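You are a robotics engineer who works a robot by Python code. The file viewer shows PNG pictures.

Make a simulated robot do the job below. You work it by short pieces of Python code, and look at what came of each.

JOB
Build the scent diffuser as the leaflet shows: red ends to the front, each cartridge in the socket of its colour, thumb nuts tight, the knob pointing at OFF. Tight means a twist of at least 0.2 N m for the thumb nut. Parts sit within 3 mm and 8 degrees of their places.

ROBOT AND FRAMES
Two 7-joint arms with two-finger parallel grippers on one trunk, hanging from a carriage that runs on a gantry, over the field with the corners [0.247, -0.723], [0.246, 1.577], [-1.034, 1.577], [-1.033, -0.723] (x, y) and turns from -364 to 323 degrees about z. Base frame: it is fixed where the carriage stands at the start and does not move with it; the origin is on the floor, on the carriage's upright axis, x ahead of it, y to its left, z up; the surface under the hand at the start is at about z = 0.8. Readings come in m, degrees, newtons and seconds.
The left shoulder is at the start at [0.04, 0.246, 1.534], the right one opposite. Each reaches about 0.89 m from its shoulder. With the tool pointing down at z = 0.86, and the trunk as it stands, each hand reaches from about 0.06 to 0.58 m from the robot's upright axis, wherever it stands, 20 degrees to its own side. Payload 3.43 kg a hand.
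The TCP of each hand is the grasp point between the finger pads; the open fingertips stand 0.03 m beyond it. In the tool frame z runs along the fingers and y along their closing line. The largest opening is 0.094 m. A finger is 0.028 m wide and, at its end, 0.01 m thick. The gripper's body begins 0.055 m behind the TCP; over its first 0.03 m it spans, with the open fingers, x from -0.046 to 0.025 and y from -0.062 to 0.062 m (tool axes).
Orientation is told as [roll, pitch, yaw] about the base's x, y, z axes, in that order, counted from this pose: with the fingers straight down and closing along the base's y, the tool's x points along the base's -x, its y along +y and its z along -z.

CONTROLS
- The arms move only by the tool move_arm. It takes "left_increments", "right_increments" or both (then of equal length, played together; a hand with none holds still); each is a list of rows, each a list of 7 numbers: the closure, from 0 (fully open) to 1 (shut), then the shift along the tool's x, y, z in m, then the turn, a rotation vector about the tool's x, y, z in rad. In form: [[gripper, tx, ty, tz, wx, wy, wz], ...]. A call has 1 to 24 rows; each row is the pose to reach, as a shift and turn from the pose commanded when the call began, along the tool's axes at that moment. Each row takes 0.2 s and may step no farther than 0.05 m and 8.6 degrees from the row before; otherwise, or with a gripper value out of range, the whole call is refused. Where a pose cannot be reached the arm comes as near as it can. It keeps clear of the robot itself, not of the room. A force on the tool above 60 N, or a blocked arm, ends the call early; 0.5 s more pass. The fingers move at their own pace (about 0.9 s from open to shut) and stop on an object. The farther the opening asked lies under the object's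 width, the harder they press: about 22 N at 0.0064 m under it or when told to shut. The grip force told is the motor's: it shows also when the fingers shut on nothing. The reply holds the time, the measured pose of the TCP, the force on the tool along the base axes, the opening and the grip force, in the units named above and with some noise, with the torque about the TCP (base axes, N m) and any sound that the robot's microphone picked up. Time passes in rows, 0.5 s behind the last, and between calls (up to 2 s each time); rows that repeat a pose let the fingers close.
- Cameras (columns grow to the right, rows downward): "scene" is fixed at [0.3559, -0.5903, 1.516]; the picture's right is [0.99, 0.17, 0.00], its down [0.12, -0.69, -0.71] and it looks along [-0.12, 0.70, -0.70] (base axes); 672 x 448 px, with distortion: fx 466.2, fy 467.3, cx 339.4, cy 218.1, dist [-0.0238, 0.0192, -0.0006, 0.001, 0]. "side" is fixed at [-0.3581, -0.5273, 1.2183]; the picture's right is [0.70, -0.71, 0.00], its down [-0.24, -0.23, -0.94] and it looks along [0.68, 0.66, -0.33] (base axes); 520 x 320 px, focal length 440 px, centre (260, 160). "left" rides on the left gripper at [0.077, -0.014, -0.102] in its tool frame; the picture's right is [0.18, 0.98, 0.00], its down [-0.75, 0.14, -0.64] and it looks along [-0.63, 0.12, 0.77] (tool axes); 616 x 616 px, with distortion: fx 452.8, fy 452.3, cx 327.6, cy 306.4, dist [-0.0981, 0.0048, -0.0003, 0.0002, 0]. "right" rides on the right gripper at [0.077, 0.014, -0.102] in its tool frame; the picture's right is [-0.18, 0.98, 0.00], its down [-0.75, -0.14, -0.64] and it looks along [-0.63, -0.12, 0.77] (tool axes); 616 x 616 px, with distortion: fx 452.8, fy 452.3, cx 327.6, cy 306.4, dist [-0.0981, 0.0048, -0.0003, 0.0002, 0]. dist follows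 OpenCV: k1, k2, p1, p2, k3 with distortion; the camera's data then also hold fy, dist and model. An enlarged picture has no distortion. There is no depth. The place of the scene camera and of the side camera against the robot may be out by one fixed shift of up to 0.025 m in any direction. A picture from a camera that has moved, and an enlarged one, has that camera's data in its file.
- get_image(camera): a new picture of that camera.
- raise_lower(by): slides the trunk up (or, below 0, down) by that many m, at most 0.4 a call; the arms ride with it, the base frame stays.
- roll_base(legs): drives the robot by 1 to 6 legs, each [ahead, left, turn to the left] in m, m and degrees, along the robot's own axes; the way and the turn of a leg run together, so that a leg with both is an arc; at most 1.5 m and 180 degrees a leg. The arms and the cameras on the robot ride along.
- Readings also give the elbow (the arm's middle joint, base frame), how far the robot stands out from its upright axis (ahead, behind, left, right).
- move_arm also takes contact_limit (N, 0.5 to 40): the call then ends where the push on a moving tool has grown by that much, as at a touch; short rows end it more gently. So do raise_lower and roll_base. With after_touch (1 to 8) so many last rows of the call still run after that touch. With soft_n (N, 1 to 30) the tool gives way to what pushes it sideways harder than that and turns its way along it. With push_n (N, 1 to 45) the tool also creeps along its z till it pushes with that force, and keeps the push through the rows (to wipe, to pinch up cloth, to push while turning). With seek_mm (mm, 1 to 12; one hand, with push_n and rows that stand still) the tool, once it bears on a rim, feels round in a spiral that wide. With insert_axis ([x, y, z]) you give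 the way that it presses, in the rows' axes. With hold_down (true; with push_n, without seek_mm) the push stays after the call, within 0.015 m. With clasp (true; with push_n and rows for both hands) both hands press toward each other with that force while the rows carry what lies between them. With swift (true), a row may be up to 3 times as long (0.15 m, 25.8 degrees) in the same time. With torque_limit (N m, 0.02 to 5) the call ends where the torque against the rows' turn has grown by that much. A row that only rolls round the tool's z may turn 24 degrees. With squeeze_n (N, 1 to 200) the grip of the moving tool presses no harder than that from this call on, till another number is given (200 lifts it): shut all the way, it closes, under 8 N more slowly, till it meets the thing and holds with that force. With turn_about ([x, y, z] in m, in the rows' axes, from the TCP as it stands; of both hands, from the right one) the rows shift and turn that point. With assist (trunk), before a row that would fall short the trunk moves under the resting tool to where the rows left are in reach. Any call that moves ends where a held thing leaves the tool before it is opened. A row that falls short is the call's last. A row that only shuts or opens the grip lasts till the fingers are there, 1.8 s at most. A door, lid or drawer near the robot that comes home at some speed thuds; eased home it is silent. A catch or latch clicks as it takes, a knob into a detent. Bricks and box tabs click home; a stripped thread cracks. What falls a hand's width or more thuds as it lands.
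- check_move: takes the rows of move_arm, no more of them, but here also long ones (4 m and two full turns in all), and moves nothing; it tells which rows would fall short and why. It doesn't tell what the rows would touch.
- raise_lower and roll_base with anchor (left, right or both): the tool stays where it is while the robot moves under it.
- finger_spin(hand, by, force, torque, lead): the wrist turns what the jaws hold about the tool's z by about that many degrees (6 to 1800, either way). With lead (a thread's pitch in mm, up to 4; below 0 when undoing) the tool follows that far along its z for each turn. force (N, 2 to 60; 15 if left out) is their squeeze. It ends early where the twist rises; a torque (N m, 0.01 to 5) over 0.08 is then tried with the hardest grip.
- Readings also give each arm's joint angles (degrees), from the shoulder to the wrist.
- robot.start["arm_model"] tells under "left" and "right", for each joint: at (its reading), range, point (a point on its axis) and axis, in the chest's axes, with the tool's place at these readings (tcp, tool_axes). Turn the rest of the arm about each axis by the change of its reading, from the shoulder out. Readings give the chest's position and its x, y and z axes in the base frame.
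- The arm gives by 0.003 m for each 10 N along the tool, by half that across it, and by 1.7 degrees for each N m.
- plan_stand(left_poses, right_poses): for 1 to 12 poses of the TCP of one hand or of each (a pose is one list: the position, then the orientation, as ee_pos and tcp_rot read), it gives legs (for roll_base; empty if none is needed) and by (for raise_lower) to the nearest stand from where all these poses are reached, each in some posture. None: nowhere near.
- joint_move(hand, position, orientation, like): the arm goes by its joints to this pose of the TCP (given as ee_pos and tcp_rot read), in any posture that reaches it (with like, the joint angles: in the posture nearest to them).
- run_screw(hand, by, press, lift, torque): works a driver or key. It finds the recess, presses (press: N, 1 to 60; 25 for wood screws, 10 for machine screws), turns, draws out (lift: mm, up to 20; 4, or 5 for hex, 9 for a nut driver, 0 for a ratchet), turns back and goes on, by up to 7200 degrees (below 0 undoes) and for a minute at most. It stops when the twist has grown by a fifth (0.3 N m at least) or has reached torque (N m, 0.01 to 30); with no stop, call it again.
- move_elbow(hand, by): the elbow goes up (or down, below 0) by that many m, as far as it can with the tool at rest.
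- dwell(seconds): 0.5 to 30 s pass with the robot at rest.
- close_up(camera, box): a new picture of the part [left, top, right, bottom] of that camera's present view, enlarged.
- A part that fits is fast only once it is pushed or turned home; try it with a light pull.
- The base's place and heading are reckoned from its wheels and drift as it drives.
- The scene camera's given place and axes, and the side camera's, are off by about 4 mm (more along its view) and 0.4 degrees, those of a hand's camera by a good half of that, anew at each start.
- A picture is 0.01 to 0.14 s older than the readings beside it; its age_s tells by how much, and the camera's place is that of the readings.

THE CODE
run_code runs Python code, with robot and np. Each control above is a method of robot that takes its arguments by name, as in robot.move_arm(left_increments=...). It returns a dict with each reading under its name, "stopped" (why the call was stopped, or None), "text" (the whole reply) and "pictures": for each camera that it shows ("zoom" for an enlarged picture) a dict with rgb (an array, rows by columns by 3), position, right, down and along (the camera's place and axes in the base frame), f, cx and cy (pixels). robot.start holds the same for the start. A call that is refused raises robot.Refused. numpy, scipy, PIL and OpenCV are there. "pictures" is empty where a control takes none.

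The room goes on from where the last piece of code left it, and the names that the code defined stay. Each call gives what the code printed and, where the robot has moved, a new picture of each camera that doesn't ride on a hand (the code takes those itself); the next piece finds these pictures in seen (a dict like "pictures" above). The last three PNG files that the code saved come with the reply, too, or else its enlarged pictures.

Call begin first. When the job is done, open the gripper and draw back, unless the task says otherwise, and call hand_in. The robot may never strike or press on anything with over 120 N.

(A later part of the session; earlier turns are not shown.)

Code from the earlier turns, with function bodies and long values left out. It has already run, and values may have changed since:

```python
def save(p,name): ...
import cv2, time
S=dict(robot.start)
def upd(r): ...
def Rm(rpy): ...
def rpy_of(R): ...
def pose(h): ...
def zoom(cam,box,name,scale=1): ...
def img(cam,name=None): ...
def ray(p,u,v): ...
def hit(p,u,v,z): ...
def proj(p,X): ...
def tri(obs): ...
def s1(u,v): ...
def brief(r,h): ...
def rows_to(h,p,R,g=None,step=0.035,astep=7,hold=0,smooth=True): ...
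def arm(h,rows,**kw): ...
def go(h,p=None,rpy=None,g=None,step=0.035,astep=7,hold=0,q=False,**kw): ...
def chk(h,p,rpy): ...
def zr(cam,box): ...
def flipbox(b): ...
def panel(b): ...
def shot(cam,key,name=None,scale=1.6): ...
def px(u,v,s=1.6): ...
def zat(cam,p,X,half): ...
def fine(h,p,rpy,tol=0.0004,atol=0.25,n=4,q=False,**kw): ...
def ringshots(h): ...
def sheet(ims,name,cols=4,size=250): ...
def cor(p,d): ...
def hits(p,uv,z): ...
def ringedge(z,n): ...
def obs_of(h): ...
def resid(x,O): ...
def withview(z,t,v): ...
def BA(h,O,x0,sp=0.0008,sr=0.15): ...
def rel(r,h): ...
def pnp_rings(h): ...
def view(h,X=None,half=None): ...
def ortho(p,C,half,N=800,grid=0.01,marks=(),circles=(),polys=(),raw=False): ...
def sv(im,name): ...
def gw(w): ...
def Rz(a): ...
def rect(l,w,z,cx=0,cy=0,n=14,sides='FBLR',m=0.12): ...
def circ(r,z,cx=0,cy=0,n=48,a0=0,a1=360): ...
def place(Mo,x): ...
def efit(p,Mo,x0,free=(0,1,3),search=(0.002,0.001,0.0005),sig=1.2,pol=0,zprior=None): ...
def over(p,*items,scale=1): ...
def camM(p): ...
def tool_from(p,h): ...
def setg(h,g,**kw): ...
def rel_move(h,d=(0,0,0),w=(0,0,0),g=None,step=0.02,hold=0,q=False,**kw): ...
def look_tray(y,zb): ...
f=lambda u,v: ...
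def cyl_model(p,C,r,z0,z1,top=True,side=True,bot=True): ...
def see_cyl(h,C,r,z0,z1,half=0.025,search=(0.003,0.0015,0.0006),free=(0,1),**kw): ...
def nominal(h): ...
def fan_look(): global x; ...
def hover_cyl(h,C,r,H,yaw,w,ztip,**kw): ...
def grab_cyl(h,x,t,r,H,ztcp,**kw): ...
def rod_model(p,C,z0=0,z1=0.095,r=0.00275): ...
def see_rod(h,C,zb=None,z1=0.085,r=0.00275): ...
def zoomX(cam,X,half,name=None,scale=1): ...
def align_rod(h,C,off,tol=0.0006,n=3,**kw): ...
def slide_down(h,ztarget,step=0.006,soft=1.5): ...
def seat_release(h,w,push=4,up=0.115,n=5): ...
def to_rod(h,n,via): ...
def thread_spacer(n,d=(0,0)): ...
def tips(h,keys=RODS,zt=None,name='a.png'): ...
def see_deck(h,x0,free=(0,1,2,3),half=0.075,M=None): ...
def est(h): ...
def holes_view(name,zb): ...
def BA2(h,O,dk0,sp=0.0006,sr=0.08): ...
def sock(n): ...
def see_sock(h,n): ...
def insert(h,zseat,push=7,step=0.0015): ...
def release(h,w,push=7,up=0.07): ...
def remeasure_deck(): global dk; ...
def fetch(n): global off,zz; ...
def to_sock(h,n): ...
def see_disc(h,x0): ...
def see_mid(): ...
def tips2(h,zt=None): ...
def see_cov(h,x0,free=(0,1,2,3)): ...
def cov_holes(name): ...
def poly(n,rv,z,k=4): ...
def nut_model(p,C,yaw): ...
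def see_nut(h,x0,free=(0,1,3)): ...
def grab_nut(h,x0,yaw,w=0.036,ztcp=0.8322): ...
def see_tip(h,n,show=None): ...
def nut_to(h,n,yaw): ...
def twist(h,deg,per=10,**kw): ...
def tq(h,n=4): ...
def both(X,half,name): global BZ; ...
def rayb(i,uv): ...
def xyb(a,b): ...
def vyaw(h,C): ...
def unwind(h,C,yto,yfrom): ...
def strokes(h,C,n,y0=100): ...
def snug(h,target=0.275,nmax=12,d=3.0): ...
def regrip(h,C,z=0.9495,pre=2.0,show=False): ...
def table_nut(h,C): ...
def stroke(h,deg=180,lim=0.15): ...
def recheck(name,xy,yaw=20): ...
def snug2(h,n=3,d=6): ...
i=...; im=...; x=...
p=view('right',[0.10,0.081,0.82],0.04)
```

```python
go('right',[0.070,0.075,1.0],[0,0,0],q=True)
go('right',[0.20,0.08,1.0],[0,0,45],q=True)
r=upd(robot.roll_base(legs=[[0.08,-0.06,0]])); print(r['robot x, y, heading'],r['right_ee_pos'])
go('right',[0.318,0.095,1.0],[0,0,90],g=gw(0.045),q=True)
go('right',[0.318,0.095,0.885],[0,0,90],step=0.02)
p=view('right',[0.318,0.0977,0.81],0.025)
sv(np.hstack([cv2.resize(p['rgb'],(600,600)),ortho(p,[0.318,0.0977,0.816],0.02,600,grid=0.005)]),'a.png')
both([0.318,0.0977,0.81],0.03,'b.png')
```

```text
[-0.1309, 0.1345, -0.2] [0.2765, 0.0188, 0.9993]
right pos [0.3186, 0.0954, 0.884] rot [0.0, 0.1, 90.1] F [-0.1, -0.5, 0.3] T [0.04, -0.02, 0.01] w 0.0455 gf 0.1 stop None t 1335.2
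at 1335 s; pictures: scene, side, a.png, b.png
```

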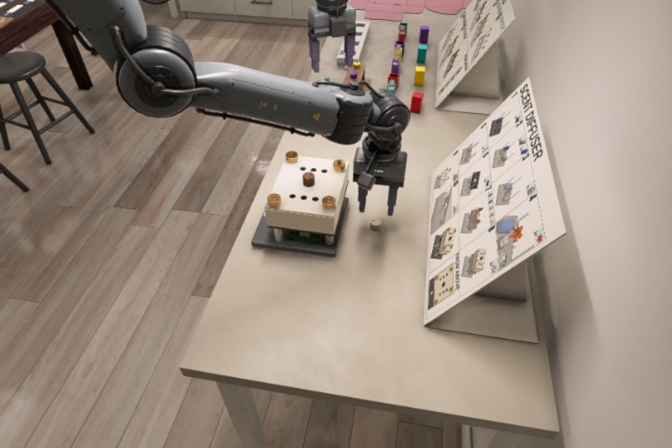

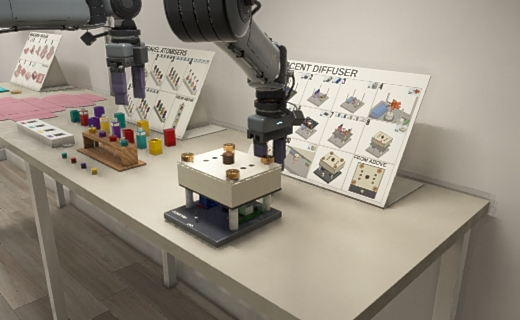

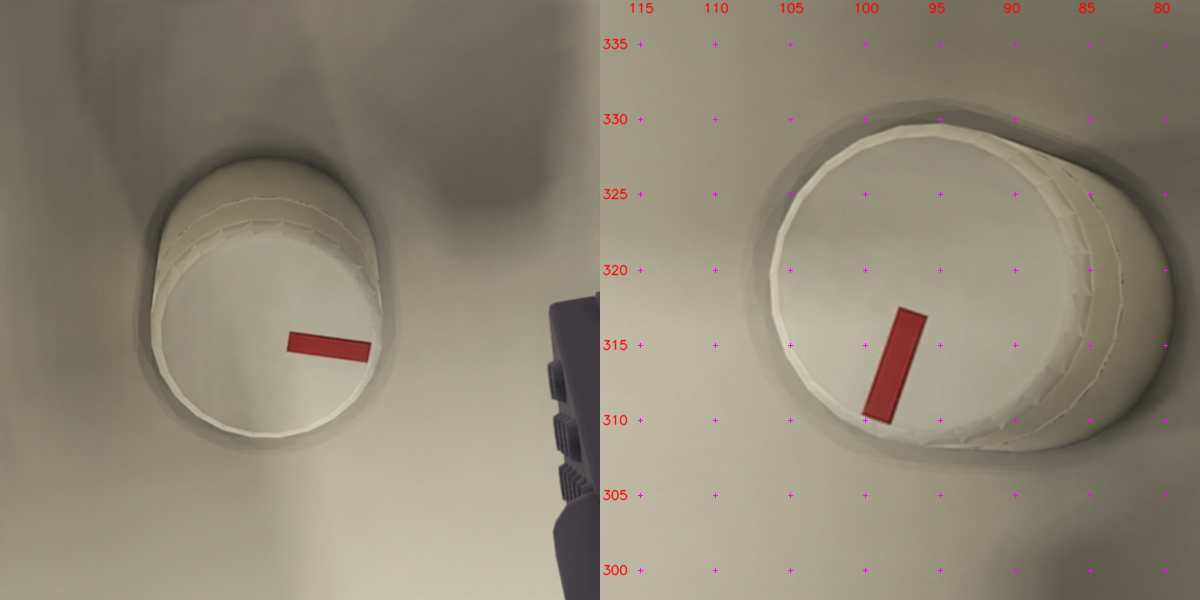

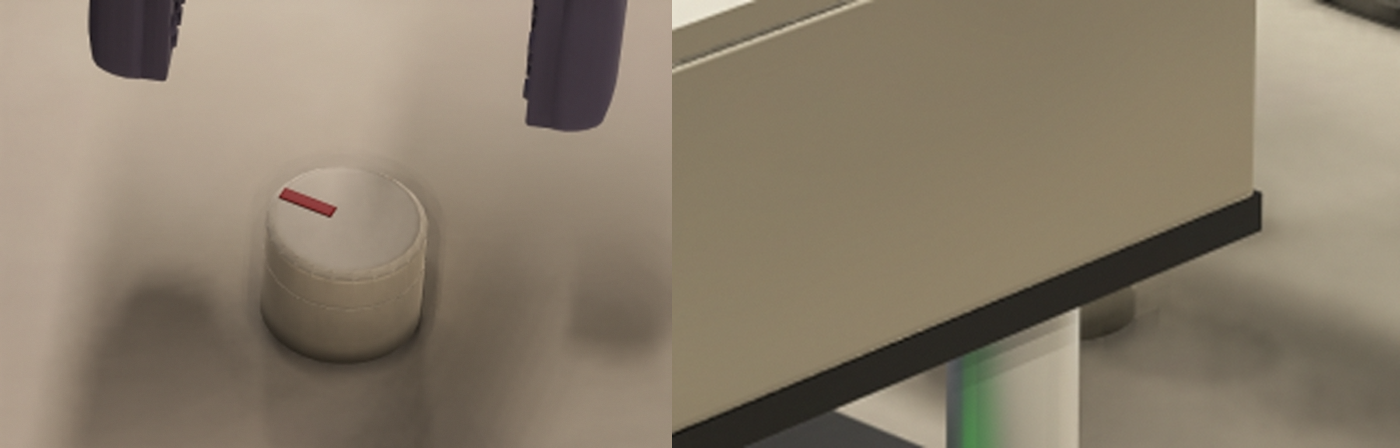

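```python
go('right',[0.319,0.0965,0.857],[0,0,90],g=gw(0.036),step=0.006,contact_limit=3)
p=view('right',[0.319,0.0965,0.81],0.022); t,R=tool_from(p,'right'); print(t)
sv(ortho(p,[0.319,0.0965,0.816],0.02,600,grid=0.005,marks=[t]),'a.png')
both([0.30,0.0977,0.87],0.06,'b.png')
```

```text
right pos [0.3194, 0.096, 0.8564] rot [0.0, 0.1, 90.1] F [0.0, -0.2, -0.3] T [-0.02, -0.01, 0.0] w 0.0367 gf 0.0 stop None t 1336.6
[0.31963577 0.09638968 0.8571192 ]
at 1337 s; pictures: scene, side, a.png, b.png
```

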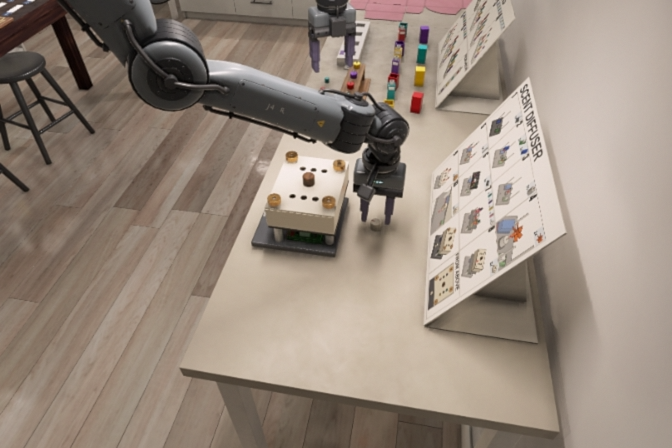

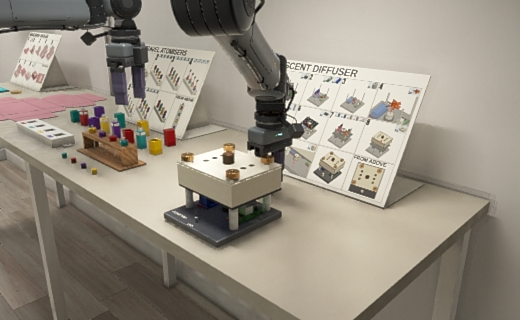

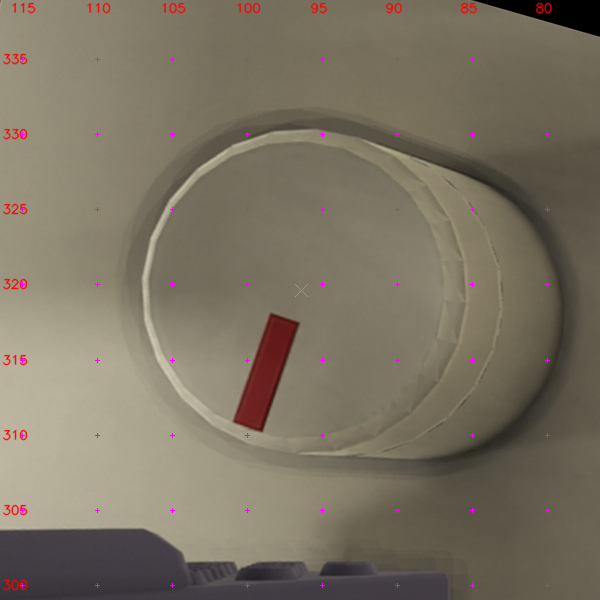

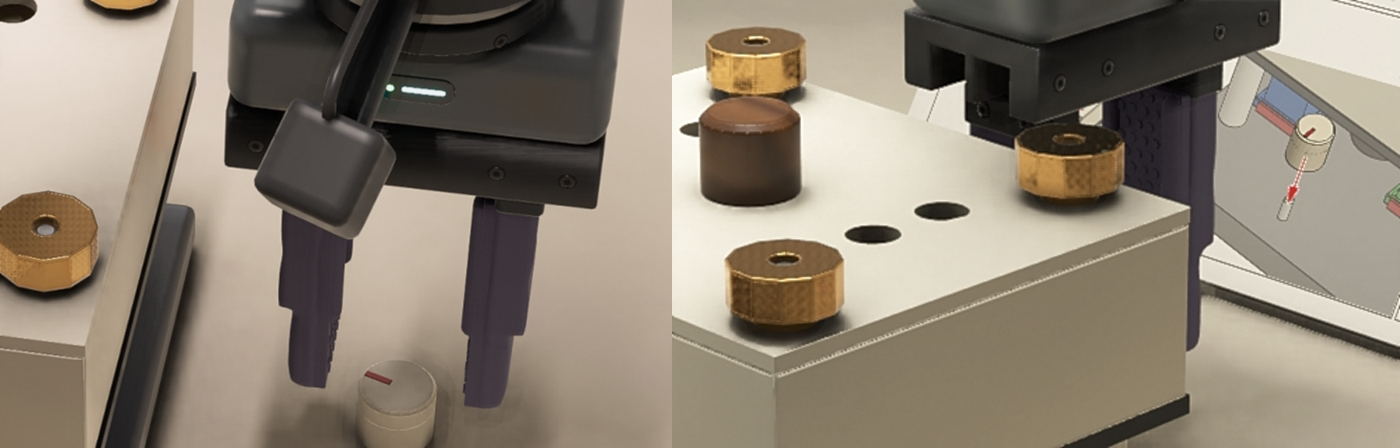

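```python
r=rel_move('right',[0,0.0005,0.8345-S['right_ee_pos'][2]],step=0.004,contact_limit=3)
assert not r['stopped']
r=setg('right',1.0); brief(r,'right'); zg=r['right_ee_pos'][2]
assert 0.019<r['right_gripper_width']<0.023
rel_move('right',[0.002,0,0.03],step=0.01,q=True)
go('right',[0.325,0.095,0.99],[0,0,90],q=True)
go('right',[0.22,-0.13,0.99],[0,0,108.6],q=True)
go('right',[0.22,-0.13,0.85],[0,0,108.6],step=0.025,q=True)
r=rel_move('right',[0,0,zg-0.002-S['right_ee_pos'][2]],step=0.002,contact_limit=2)
both([0.22,-0.13,0.81],0.025,'b.png')
```

```text
right pos [0.3171, 0.095, 0.8354] rot [0.1, 0.1, 90.1] F [0.2, -0.3, -0.3] T [0.02, 0.0, -0.01] w 0.0367 gf 0.1 stop None t 1338.2
right pos [0.3175, 0.0952, 0.8356] rot [0.0, 0.1, 90.1] F [-0.1, -0.5, 0.3] T [0.0, 0.01, -0.01] w 0.0207 gf 21.9 stop None t 1339.0
right pos [0.2215, -0.1292, 0.8363] rot [0.1, -0.2, 109.2] F [-0.2, 0.4, 0.2] T [-0.01, -0.01, -0.01] w 0.0207 gf 22.5 stop stopped in row 7 (right hand): the force on the tool changed by as much as was asked; the commanded pose now lies on the row's line, as far along as the tool got t 1347.1
    stopped in row 7 (right hand) the force on the tool changed by as much as was asked; the commanded pose now lies on the row's line, as far along as the tool got
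at 1347 s; pictures: scene, side, b.png
```

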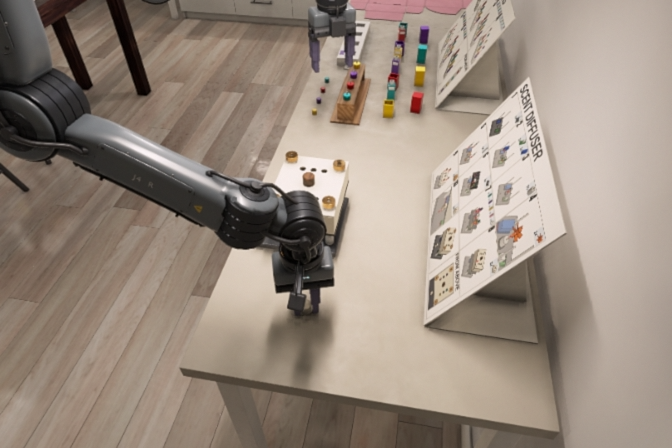

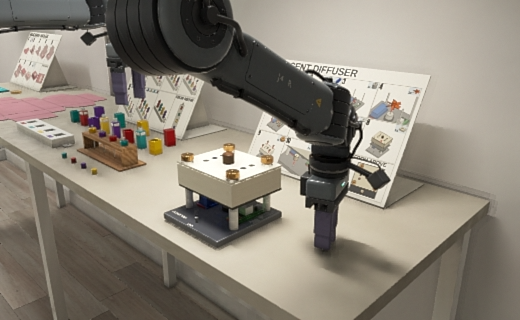

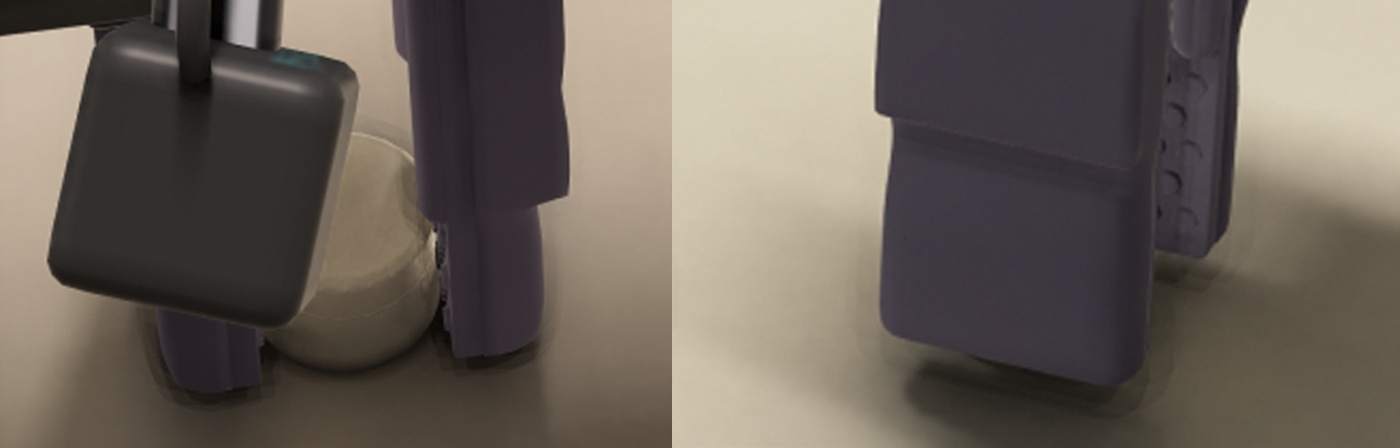

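```python
rel_move('right',[0,0,-0.0005],q=True)
setg('right',gw(0.040))
rel_move('right',[0,0,0.03],step=0.008,q=True)
go('right',[0.215,-0.135,0.90],[0,0,55],q=True)
go('right',[0.21,-0.13,0.90],[0,0,0],q=True)
print(chk('right',[0.2103,-0.1292,0.835],[0,-22,0])['text'])
go('right',[0.2103,-0.1292,0.865],[0,-22,0],step=0.015)
p=view('right',[0.2215,-0.1292,0.81],0.025); t,R=tool_from(p,'right'); print(t,R[:,2])
sv(np.hstack([cv2.resize(p['rgb'],(600,600)),ortho(p,[0.2215,-0.1292,0.817],0.02,600,grid=0.005)]),'a.png')
both([0.22,-0.13,0.82],0.03,'b.png')
```

```text
every row is in reach
right pos [0.2106, -0.13, 0.867] rot [0.0, -22.2, 0.3] F [1.0, 0.8, 0.2] T [-0.03, 0.01, 0.01] w 0.0394 gf 0.1 stop None t 1355.3
[ 0.21163483 -0.13103201  0.86622965] [ 0.37868902  0.0029617  -0.92551923]
at 1355 s; pictures: scene, side, a.png, b.png
```

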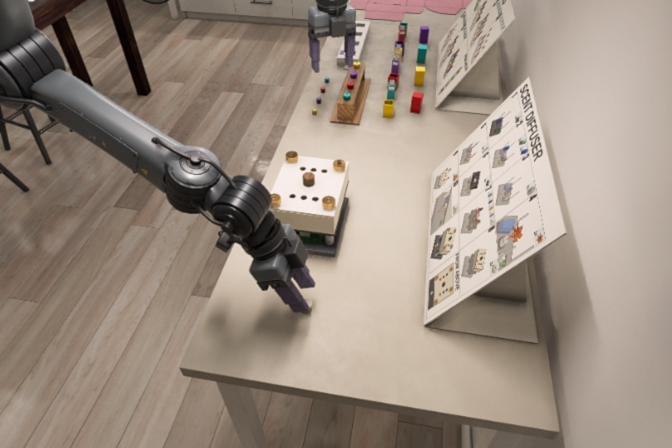

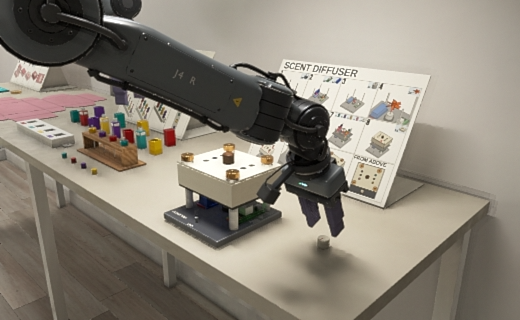

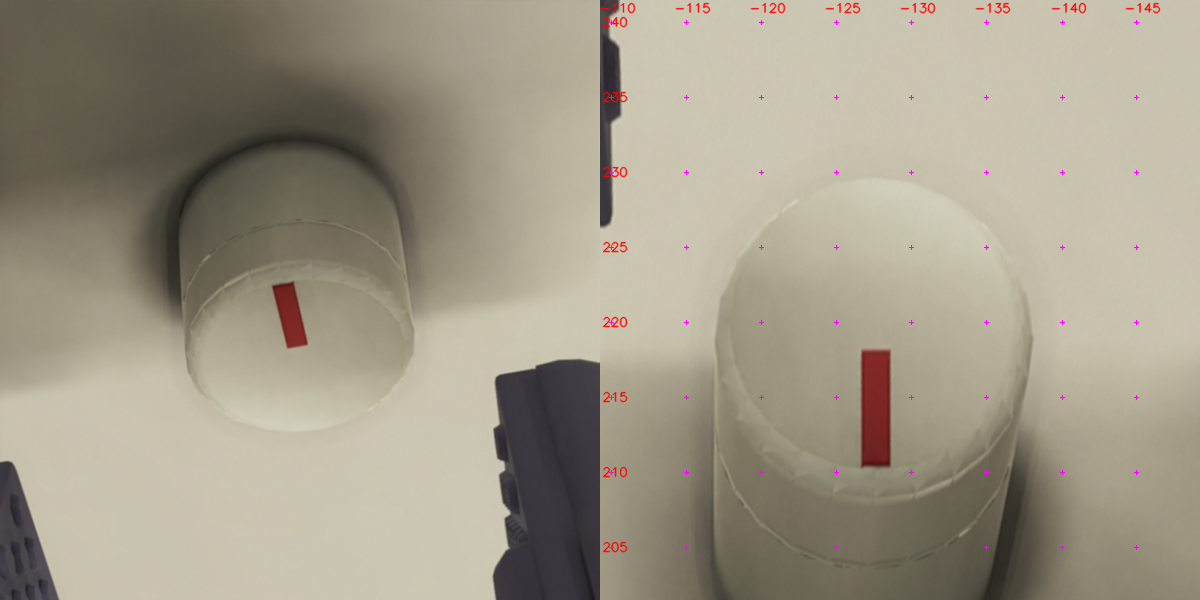

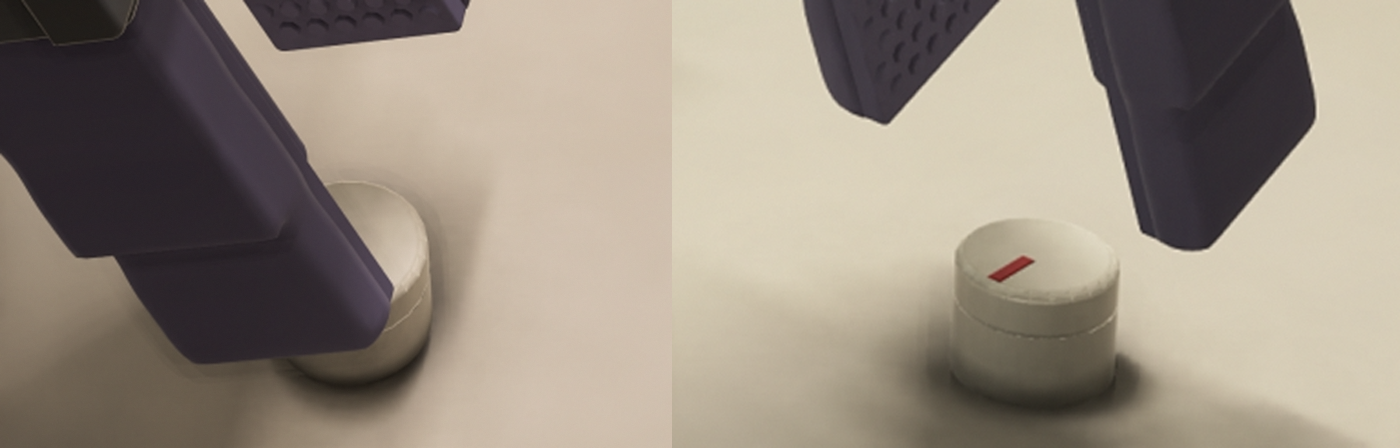

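```python
rel_move('right',[-0.001,0.0030,-0.012],g=gw(0.036),step=0.006,q=True)
r=rel_move('right',[0,0,0.8355-S['right_ee_pos'][2]],step=0.003,contact_limit=2.5)
p=view('right',[0.2215,-0.1280,0.81],0.025); t,R=tool_from(p,'right'); print(t,t+0.03*R[:,2])
sv(np.hstack([cv2.resize(p['rgb'],(600,600)),ortho(p,[0.2215,-0.1292,0.816],0.02,600,grid=0.005,marks=[t+0.03*R[:,2]])]),'a.png')
both([0.22,-0.13,0.815],0.025,'b.png')
```

```text
right pos [0.2084, -0.1279, 0.8356] rot [0.0, -22.1, 0.3] F [0.1, 0.6, -0.1] T [0.0, 0.02, 0.02] w 0.0356 gf 0.0 stop None t 1358.2
[ 0.20949298 -0.12862811  0.8341232 ] [ 0.22074358 -0.12858273  0.80631274]
at 1358 s; pictures: scene, side, a.png, b.png
```

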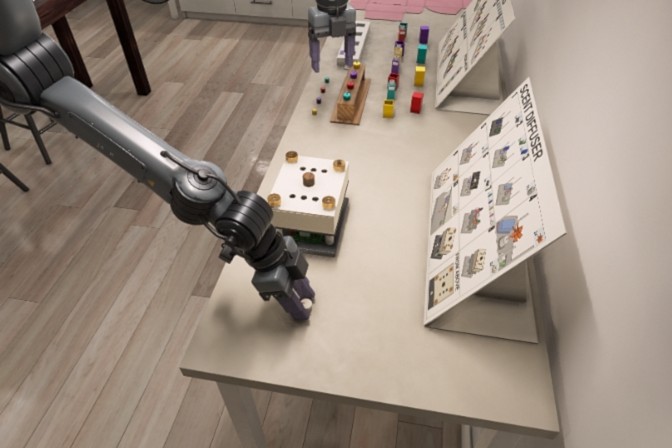

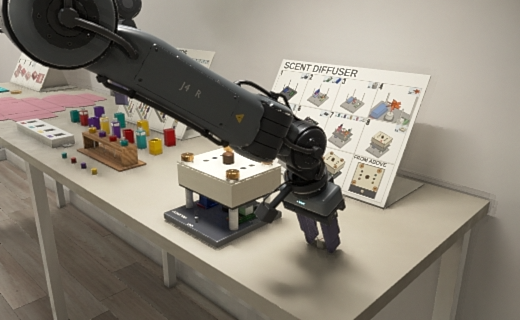

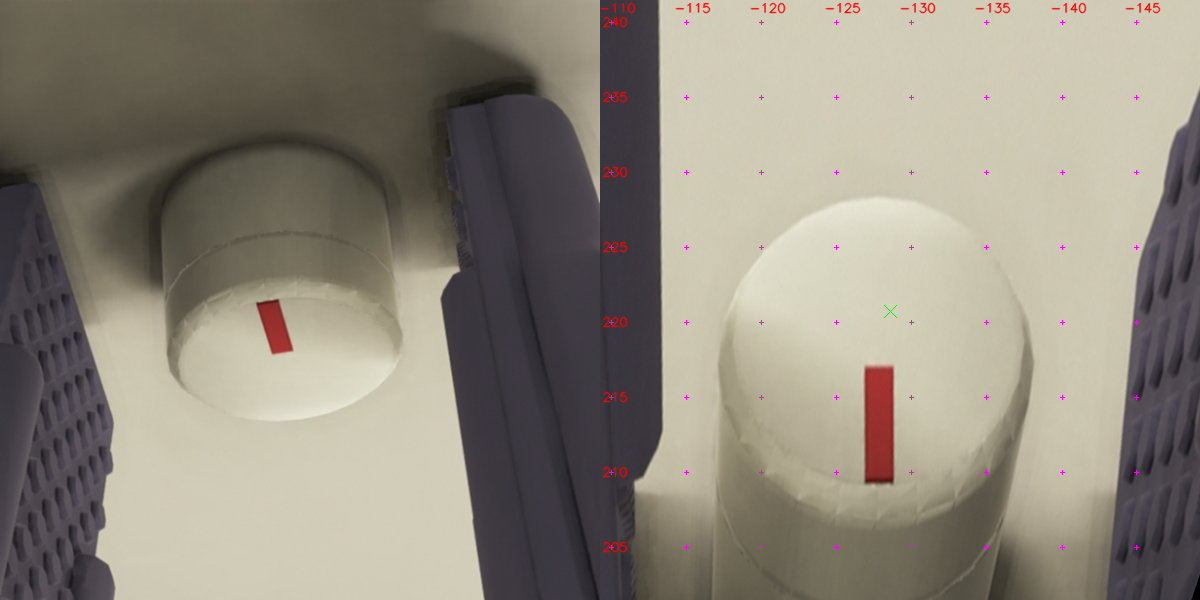

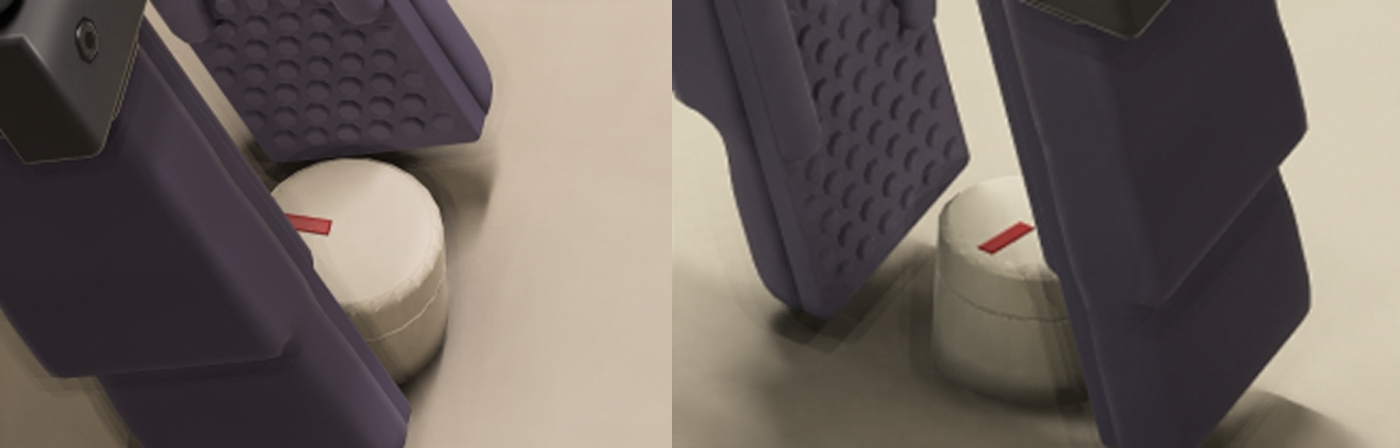

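```python
rel_move('right',[0.0018,0.0005,0],q=True)
r=setg('right',1.0); brief(r,'right')
pk=view('right',[0.2215,-0.1280,0.81],0.025); tk,Rk=tool_from(pk,'right'); eek=np.array(S['right_ee_pos']); print(tk,eek)
im1=ortho(pk,[0.2215,-0.1292,0.816],0.02,600,grid=0.005,marks=[tk+0.03*Rk[:,2]])
rel_move('right',[0,0,0.03],step=0.008)
p=view('right',[0.2215,-0.1280,0.84],0.025); t,R=tool_from(p,'right')
im2=ortho(p,np.array([0.2215,-0.1292,0.816])+t-tk,0.02,600,grid=0.005,marks=[t+0.03*R[:,2]])
sv(np.hstack([im1,im2]),'a.png')
both([0.22,-0.13,0.84],0.025,'b.png')
```

```text
right pos [0.2107, -0.1268, 0.8348] rot [0.0, -22.1, 0.3] F [0.2, -1.1, -0.4] T [0.0, -0.02, -0.01] w 0.0209 gf 22.2 stop None t 1359.5
[ 0.21120819 -0.12727538  0.83518465] [ 0.2107 -0.1268  0.8348]
right pos [0.2106, -0.1288, 0.8664] rot [0.0, -22.1, 0.3] F [0.1, 0.0, 0.1] T [-0.02, 0.0, -0.01] w 0.0209 gf 22.5 stop None t 1360.7
at 1361 s; pictures: scene, side, a.png, b.png
```

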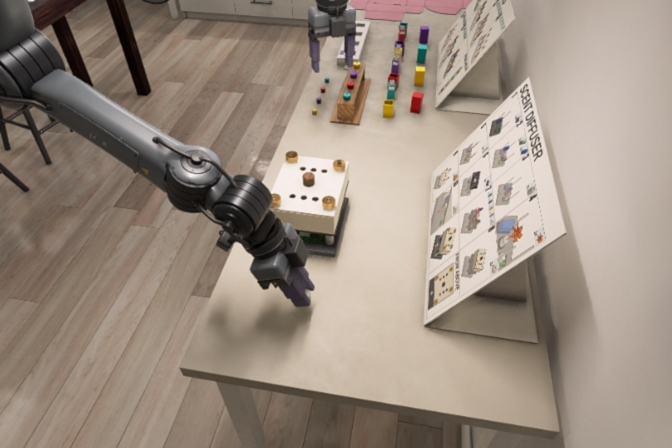

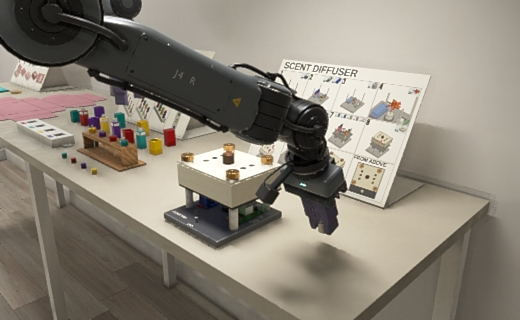

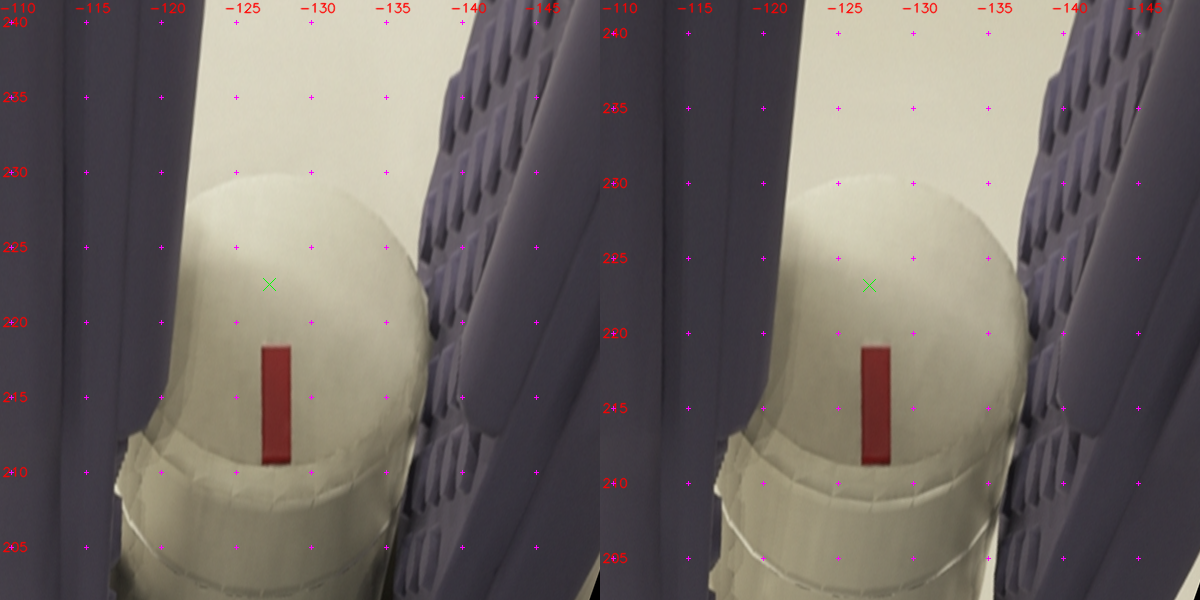

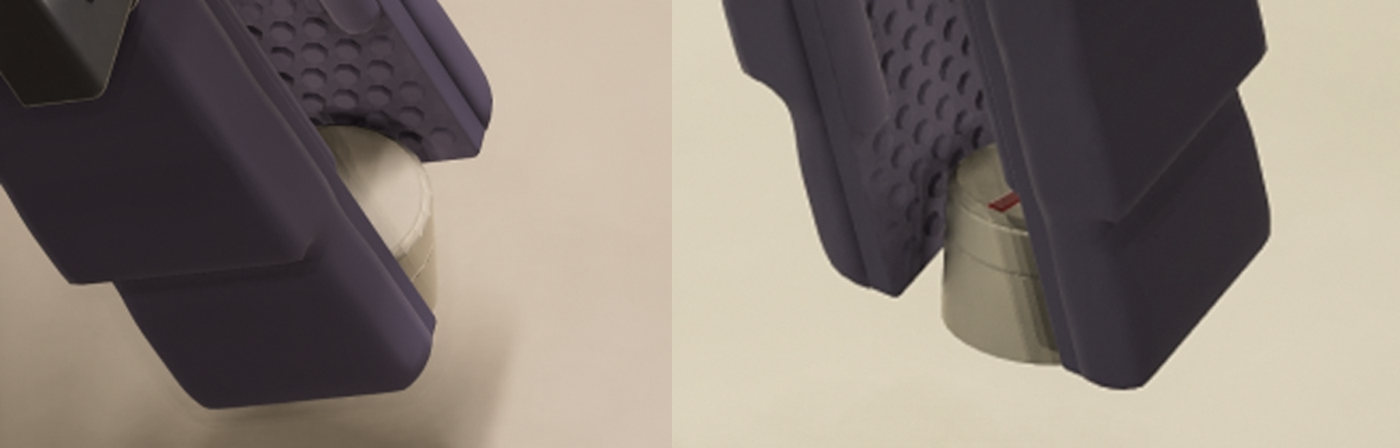

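```python
rel_move('right',[0,0,0.03],q=True)
r=upd(robot.roll_base(legs=[[-0.145,0.0,0]])); brief(r,'right'); print(r['robot x, y, heading'])
go('right',[0.06,-0.05,0.895],[0,-22,0],q=True)
go('right',[0.06,0.081,0.895],[0,-22,0],q=True)
go('right',[0.082,0.081,0.88],[0,-22,0],step=0.005,contact_limit=3)
p=view('right',[0.10,0.081,0.83],0.028); t,R=tool_from(p,'right'); print(t)
sv(p['rgb'],'a.png')
both([0.10,0.081,0.87],0.06,'b.png')
```

```text
right pos [0.0641, -0.1267, 0.8946] rot [0.0, -22.1, 0.2] F [-0.7, -0.2, -1.1] T [-0.01, -0.02, 0.01] w 0.0209 gf 21.8 stop None t 1363.2
[-0.276, 0.1345, -0.3]
right pos [0.0802, 0.0809, 0.8777] rot [-0.1, -22.1, -0.3] F [-0.9, 0.4, -0.1] T [-0.01, -0.01, 0.01] w 0.0209 gf 21.6 stop None t 1367.8
[0.08032873 0.08137875 0.8782403 ]
at 1368 s; pictures: scene, side, a.png, b.png
```

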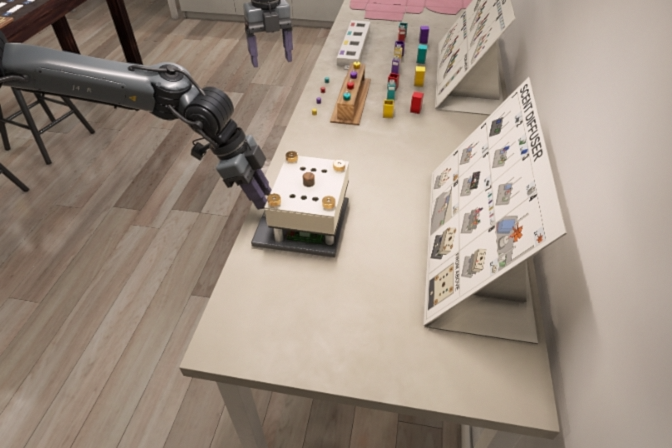

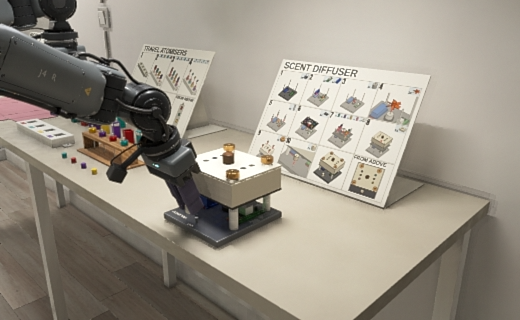

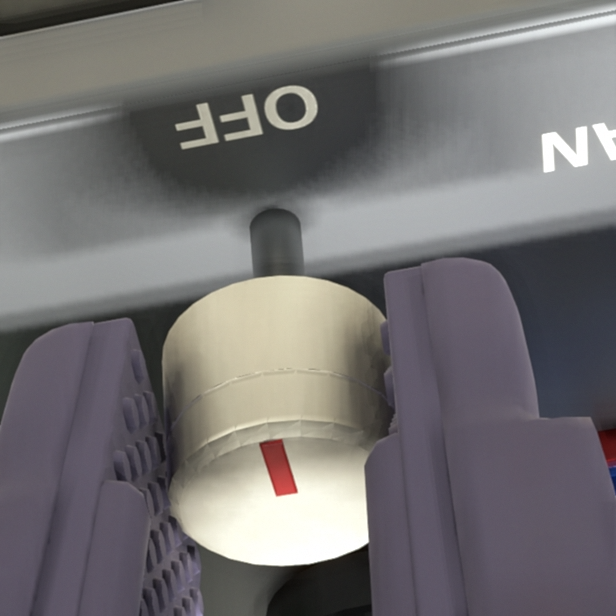

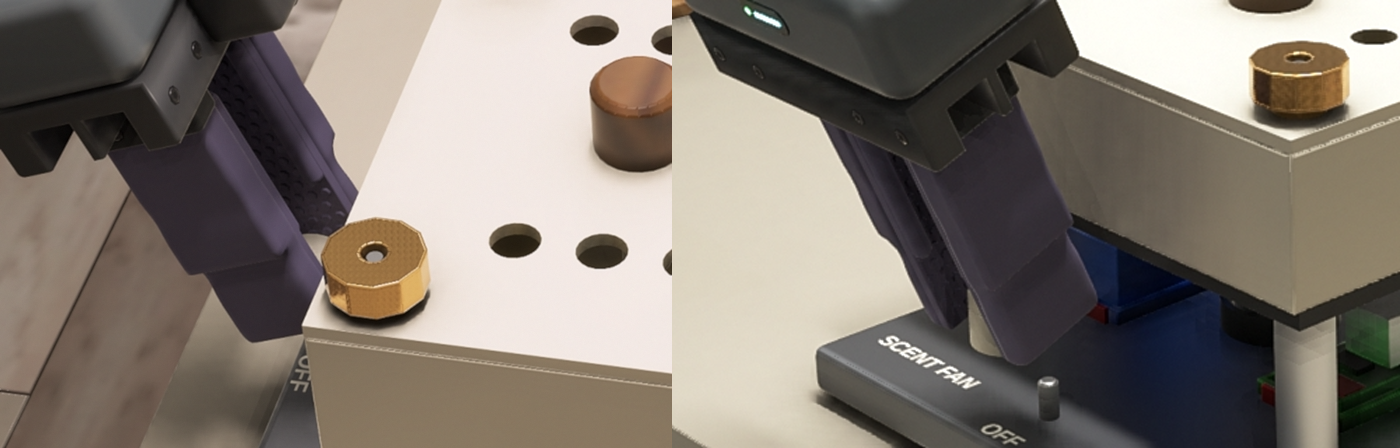

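```python
r=go('right',[0.0900,0.0812,0.868],[0,-22.1,0],step=0.004,contact_limit=3)
def look_knob():
    global pkn
    pkn=view('right',[0.101,0.081,0.828],0.022); t,R=tool_from(pkn,'right'); print(t,rpy_of(R))
    sv(pkn['rgb'],'a.png')
    both([0.101,0.081,0.828],0.02,'b.png')
look_knob()
```

```text
right pos [0.0911, 0.0822, 0.8675] rot [0.0, -22.2, -0.3] F [-0.4, 0.3, 0.5] T [0.02, -0.01, 0.04] w 0.0209 gf 22.0 stop None t 1368.9
[0.0925016  0.08245264 0.86875588] [  0.0488021  -22.15405804  -0.33113218]
at 1369 s; pictures: scene, side, a.png, b.png
```

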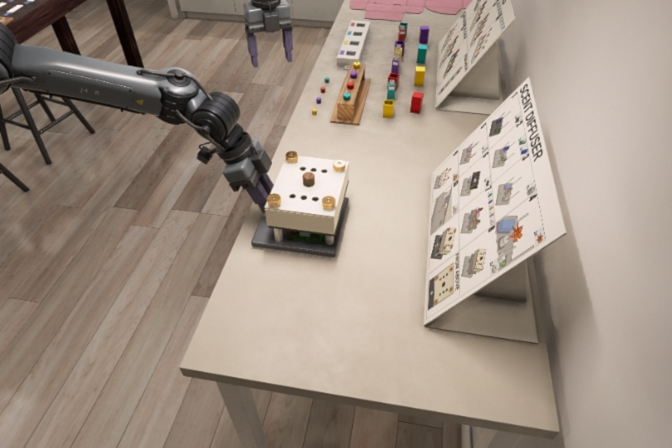

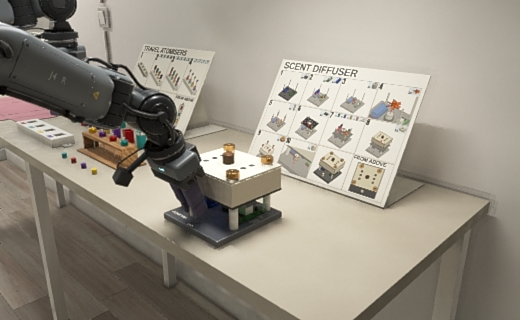

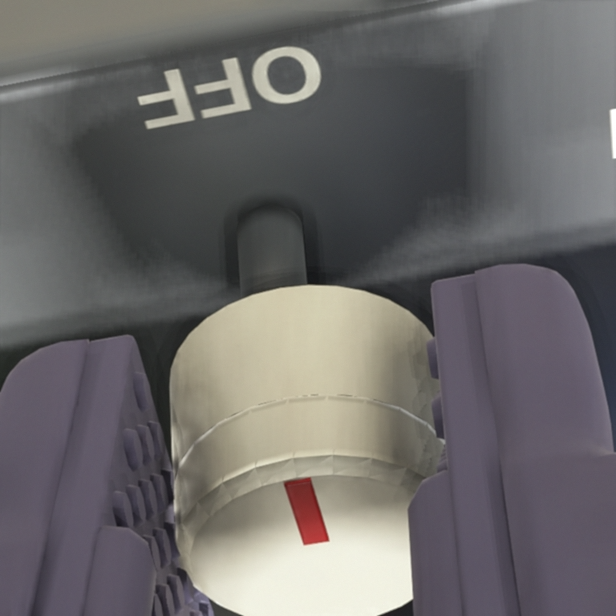

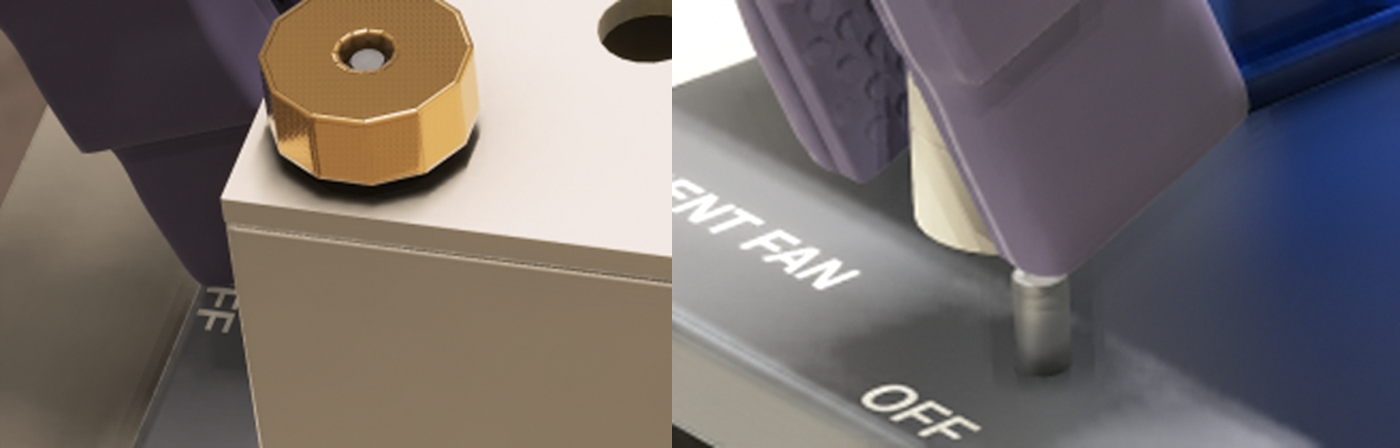

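```python
rel_move('right',[0.001,-0.0024,-0.003],step=0.002,contact_limit=3)
look_knob(); print(BZ[1]['f'],BZ[1]['rgb'].shape)
```

```text
right pos [0.0908, 0.0789, 0.864] rot [-0.1, -22.1, -0.3] F [0.7, -0.1, 0.7] T [0.0, 0.0, 0.01] w 0.0209 gf 21.9 stop None t 1369.6
[0.09215388 0.07999818 0.86276586] [  0.05196282 -22.10743536  -0.31043648]
5861.3 (320, 520, 3)
at 1370 s; pictures: scene, side, a.png, b.png
```

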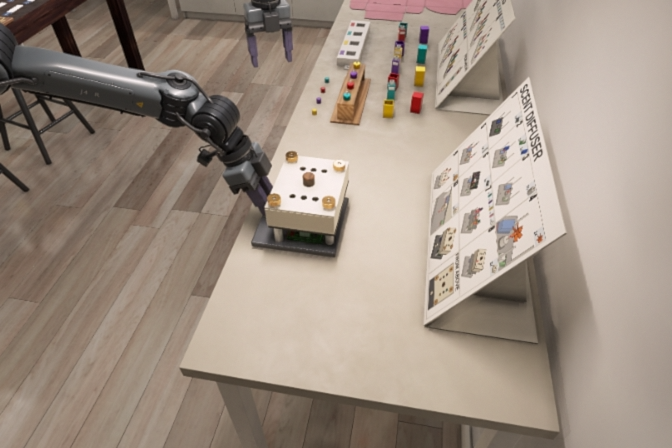

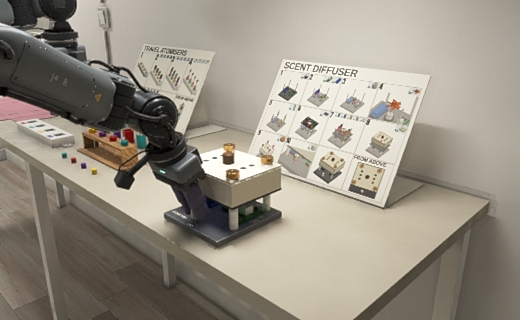

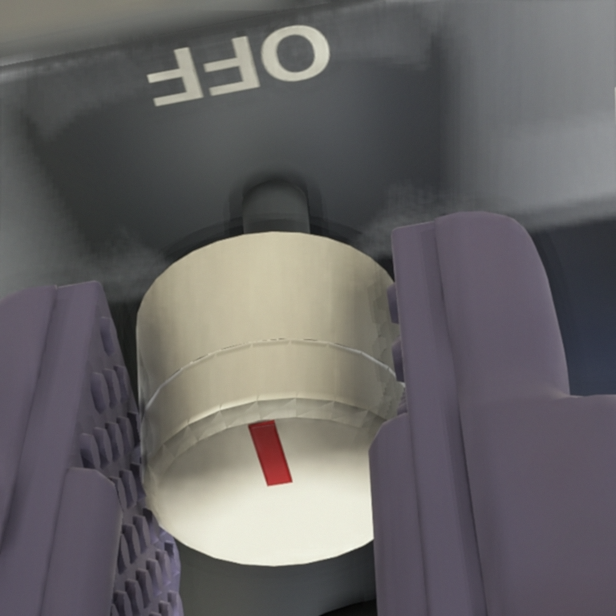

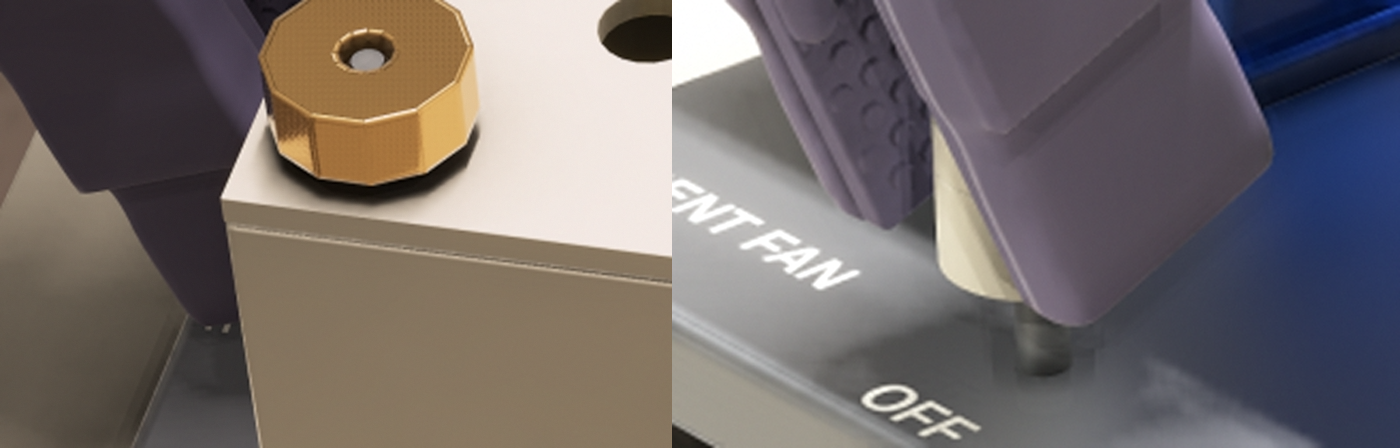

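```python
ax=[float(v) for v in pose('right')[1].T@np.array([0,0,-1.0])]; print(ax)
try:
    r=arm('right',[[1,0,0,0,0,0,0]]*8,push_n=4,soft_n=1.0,insert_axis=ax); brief(r,'right')
except robot.Refused as e: print('refused',e)
look_knob()
```

```text
[0.3762242631393657, 0.0016170967012775414, 0.926527219688391]
right pos [0.0923, 0.0807, 0.8578] rot [0.1, -22.1, -0.3] F [-1.8, 1.1, 1.5] T [0.02, 0.03, 0.04] w 0.0209 gf 22.0 stop None t 1371.7
[0.09397879 0.08056553 0.85874893] [  0.21930711 -22.11803221  -0.32637297]
at 1372 s; pictures: scene, side, a.png, b.png
```

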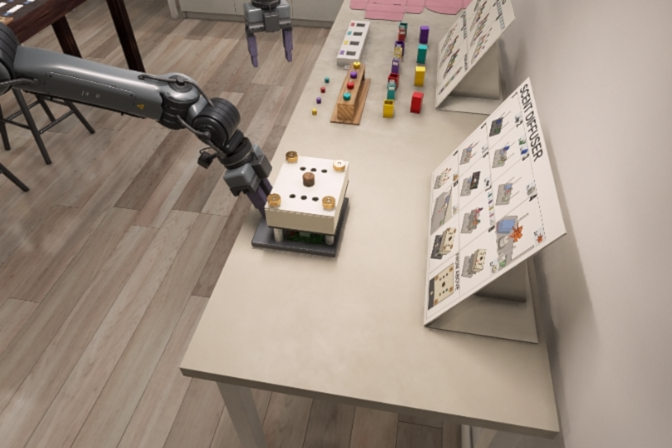

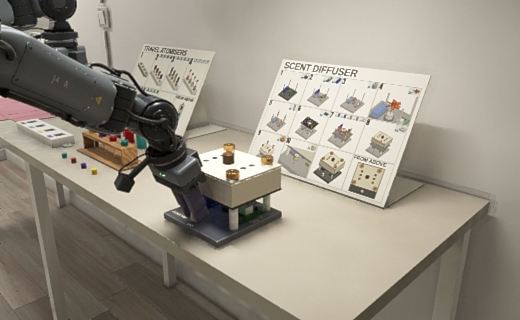

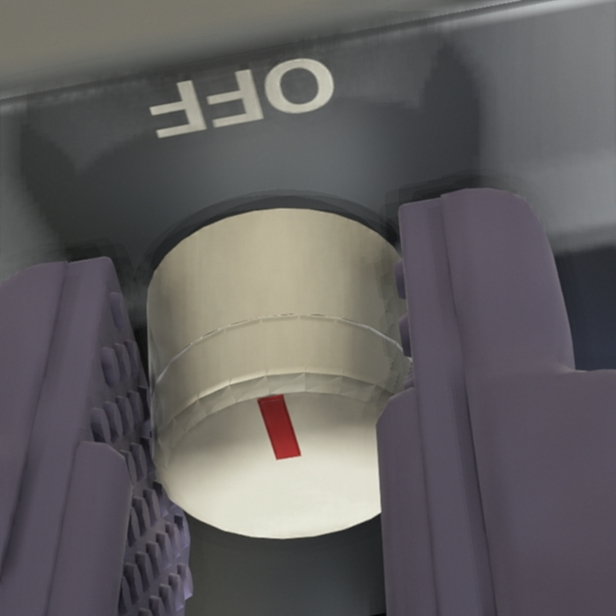

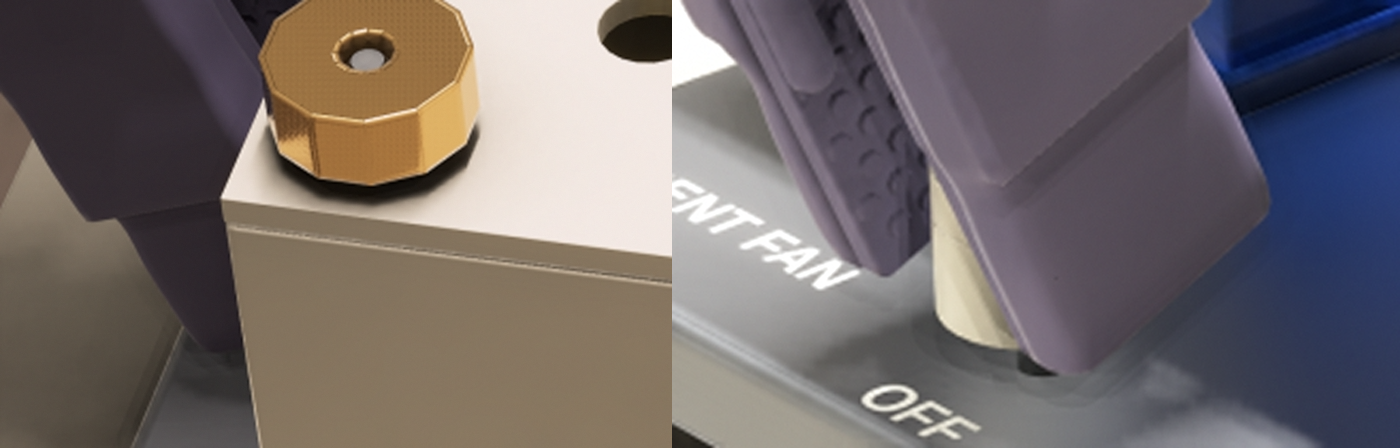

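```python
r=rel_move('right',[-0.0006,0.0002,-0.004],step=0.001,contact_limit=5)
print(robot.dwell(seconds=0.6)['right_mean force'])
look_knob()
```

```text
right pos [0.0904, 0.0802, 0.8549] rot [0.0, -22.3, -0.2] F [1.9, 0.2, 0.2] T [0.0, -0.04, 0.01] w 0.0209 gf 22.2 stop None t 1373.0
[2.29, 0.37, -0.06]
[0.090501   0.08189044 0.85518286] [ -0.0437713  -22.31365498  -0.22497183]
at 1374 s; pictures: scene, side, a.png, b.png
```

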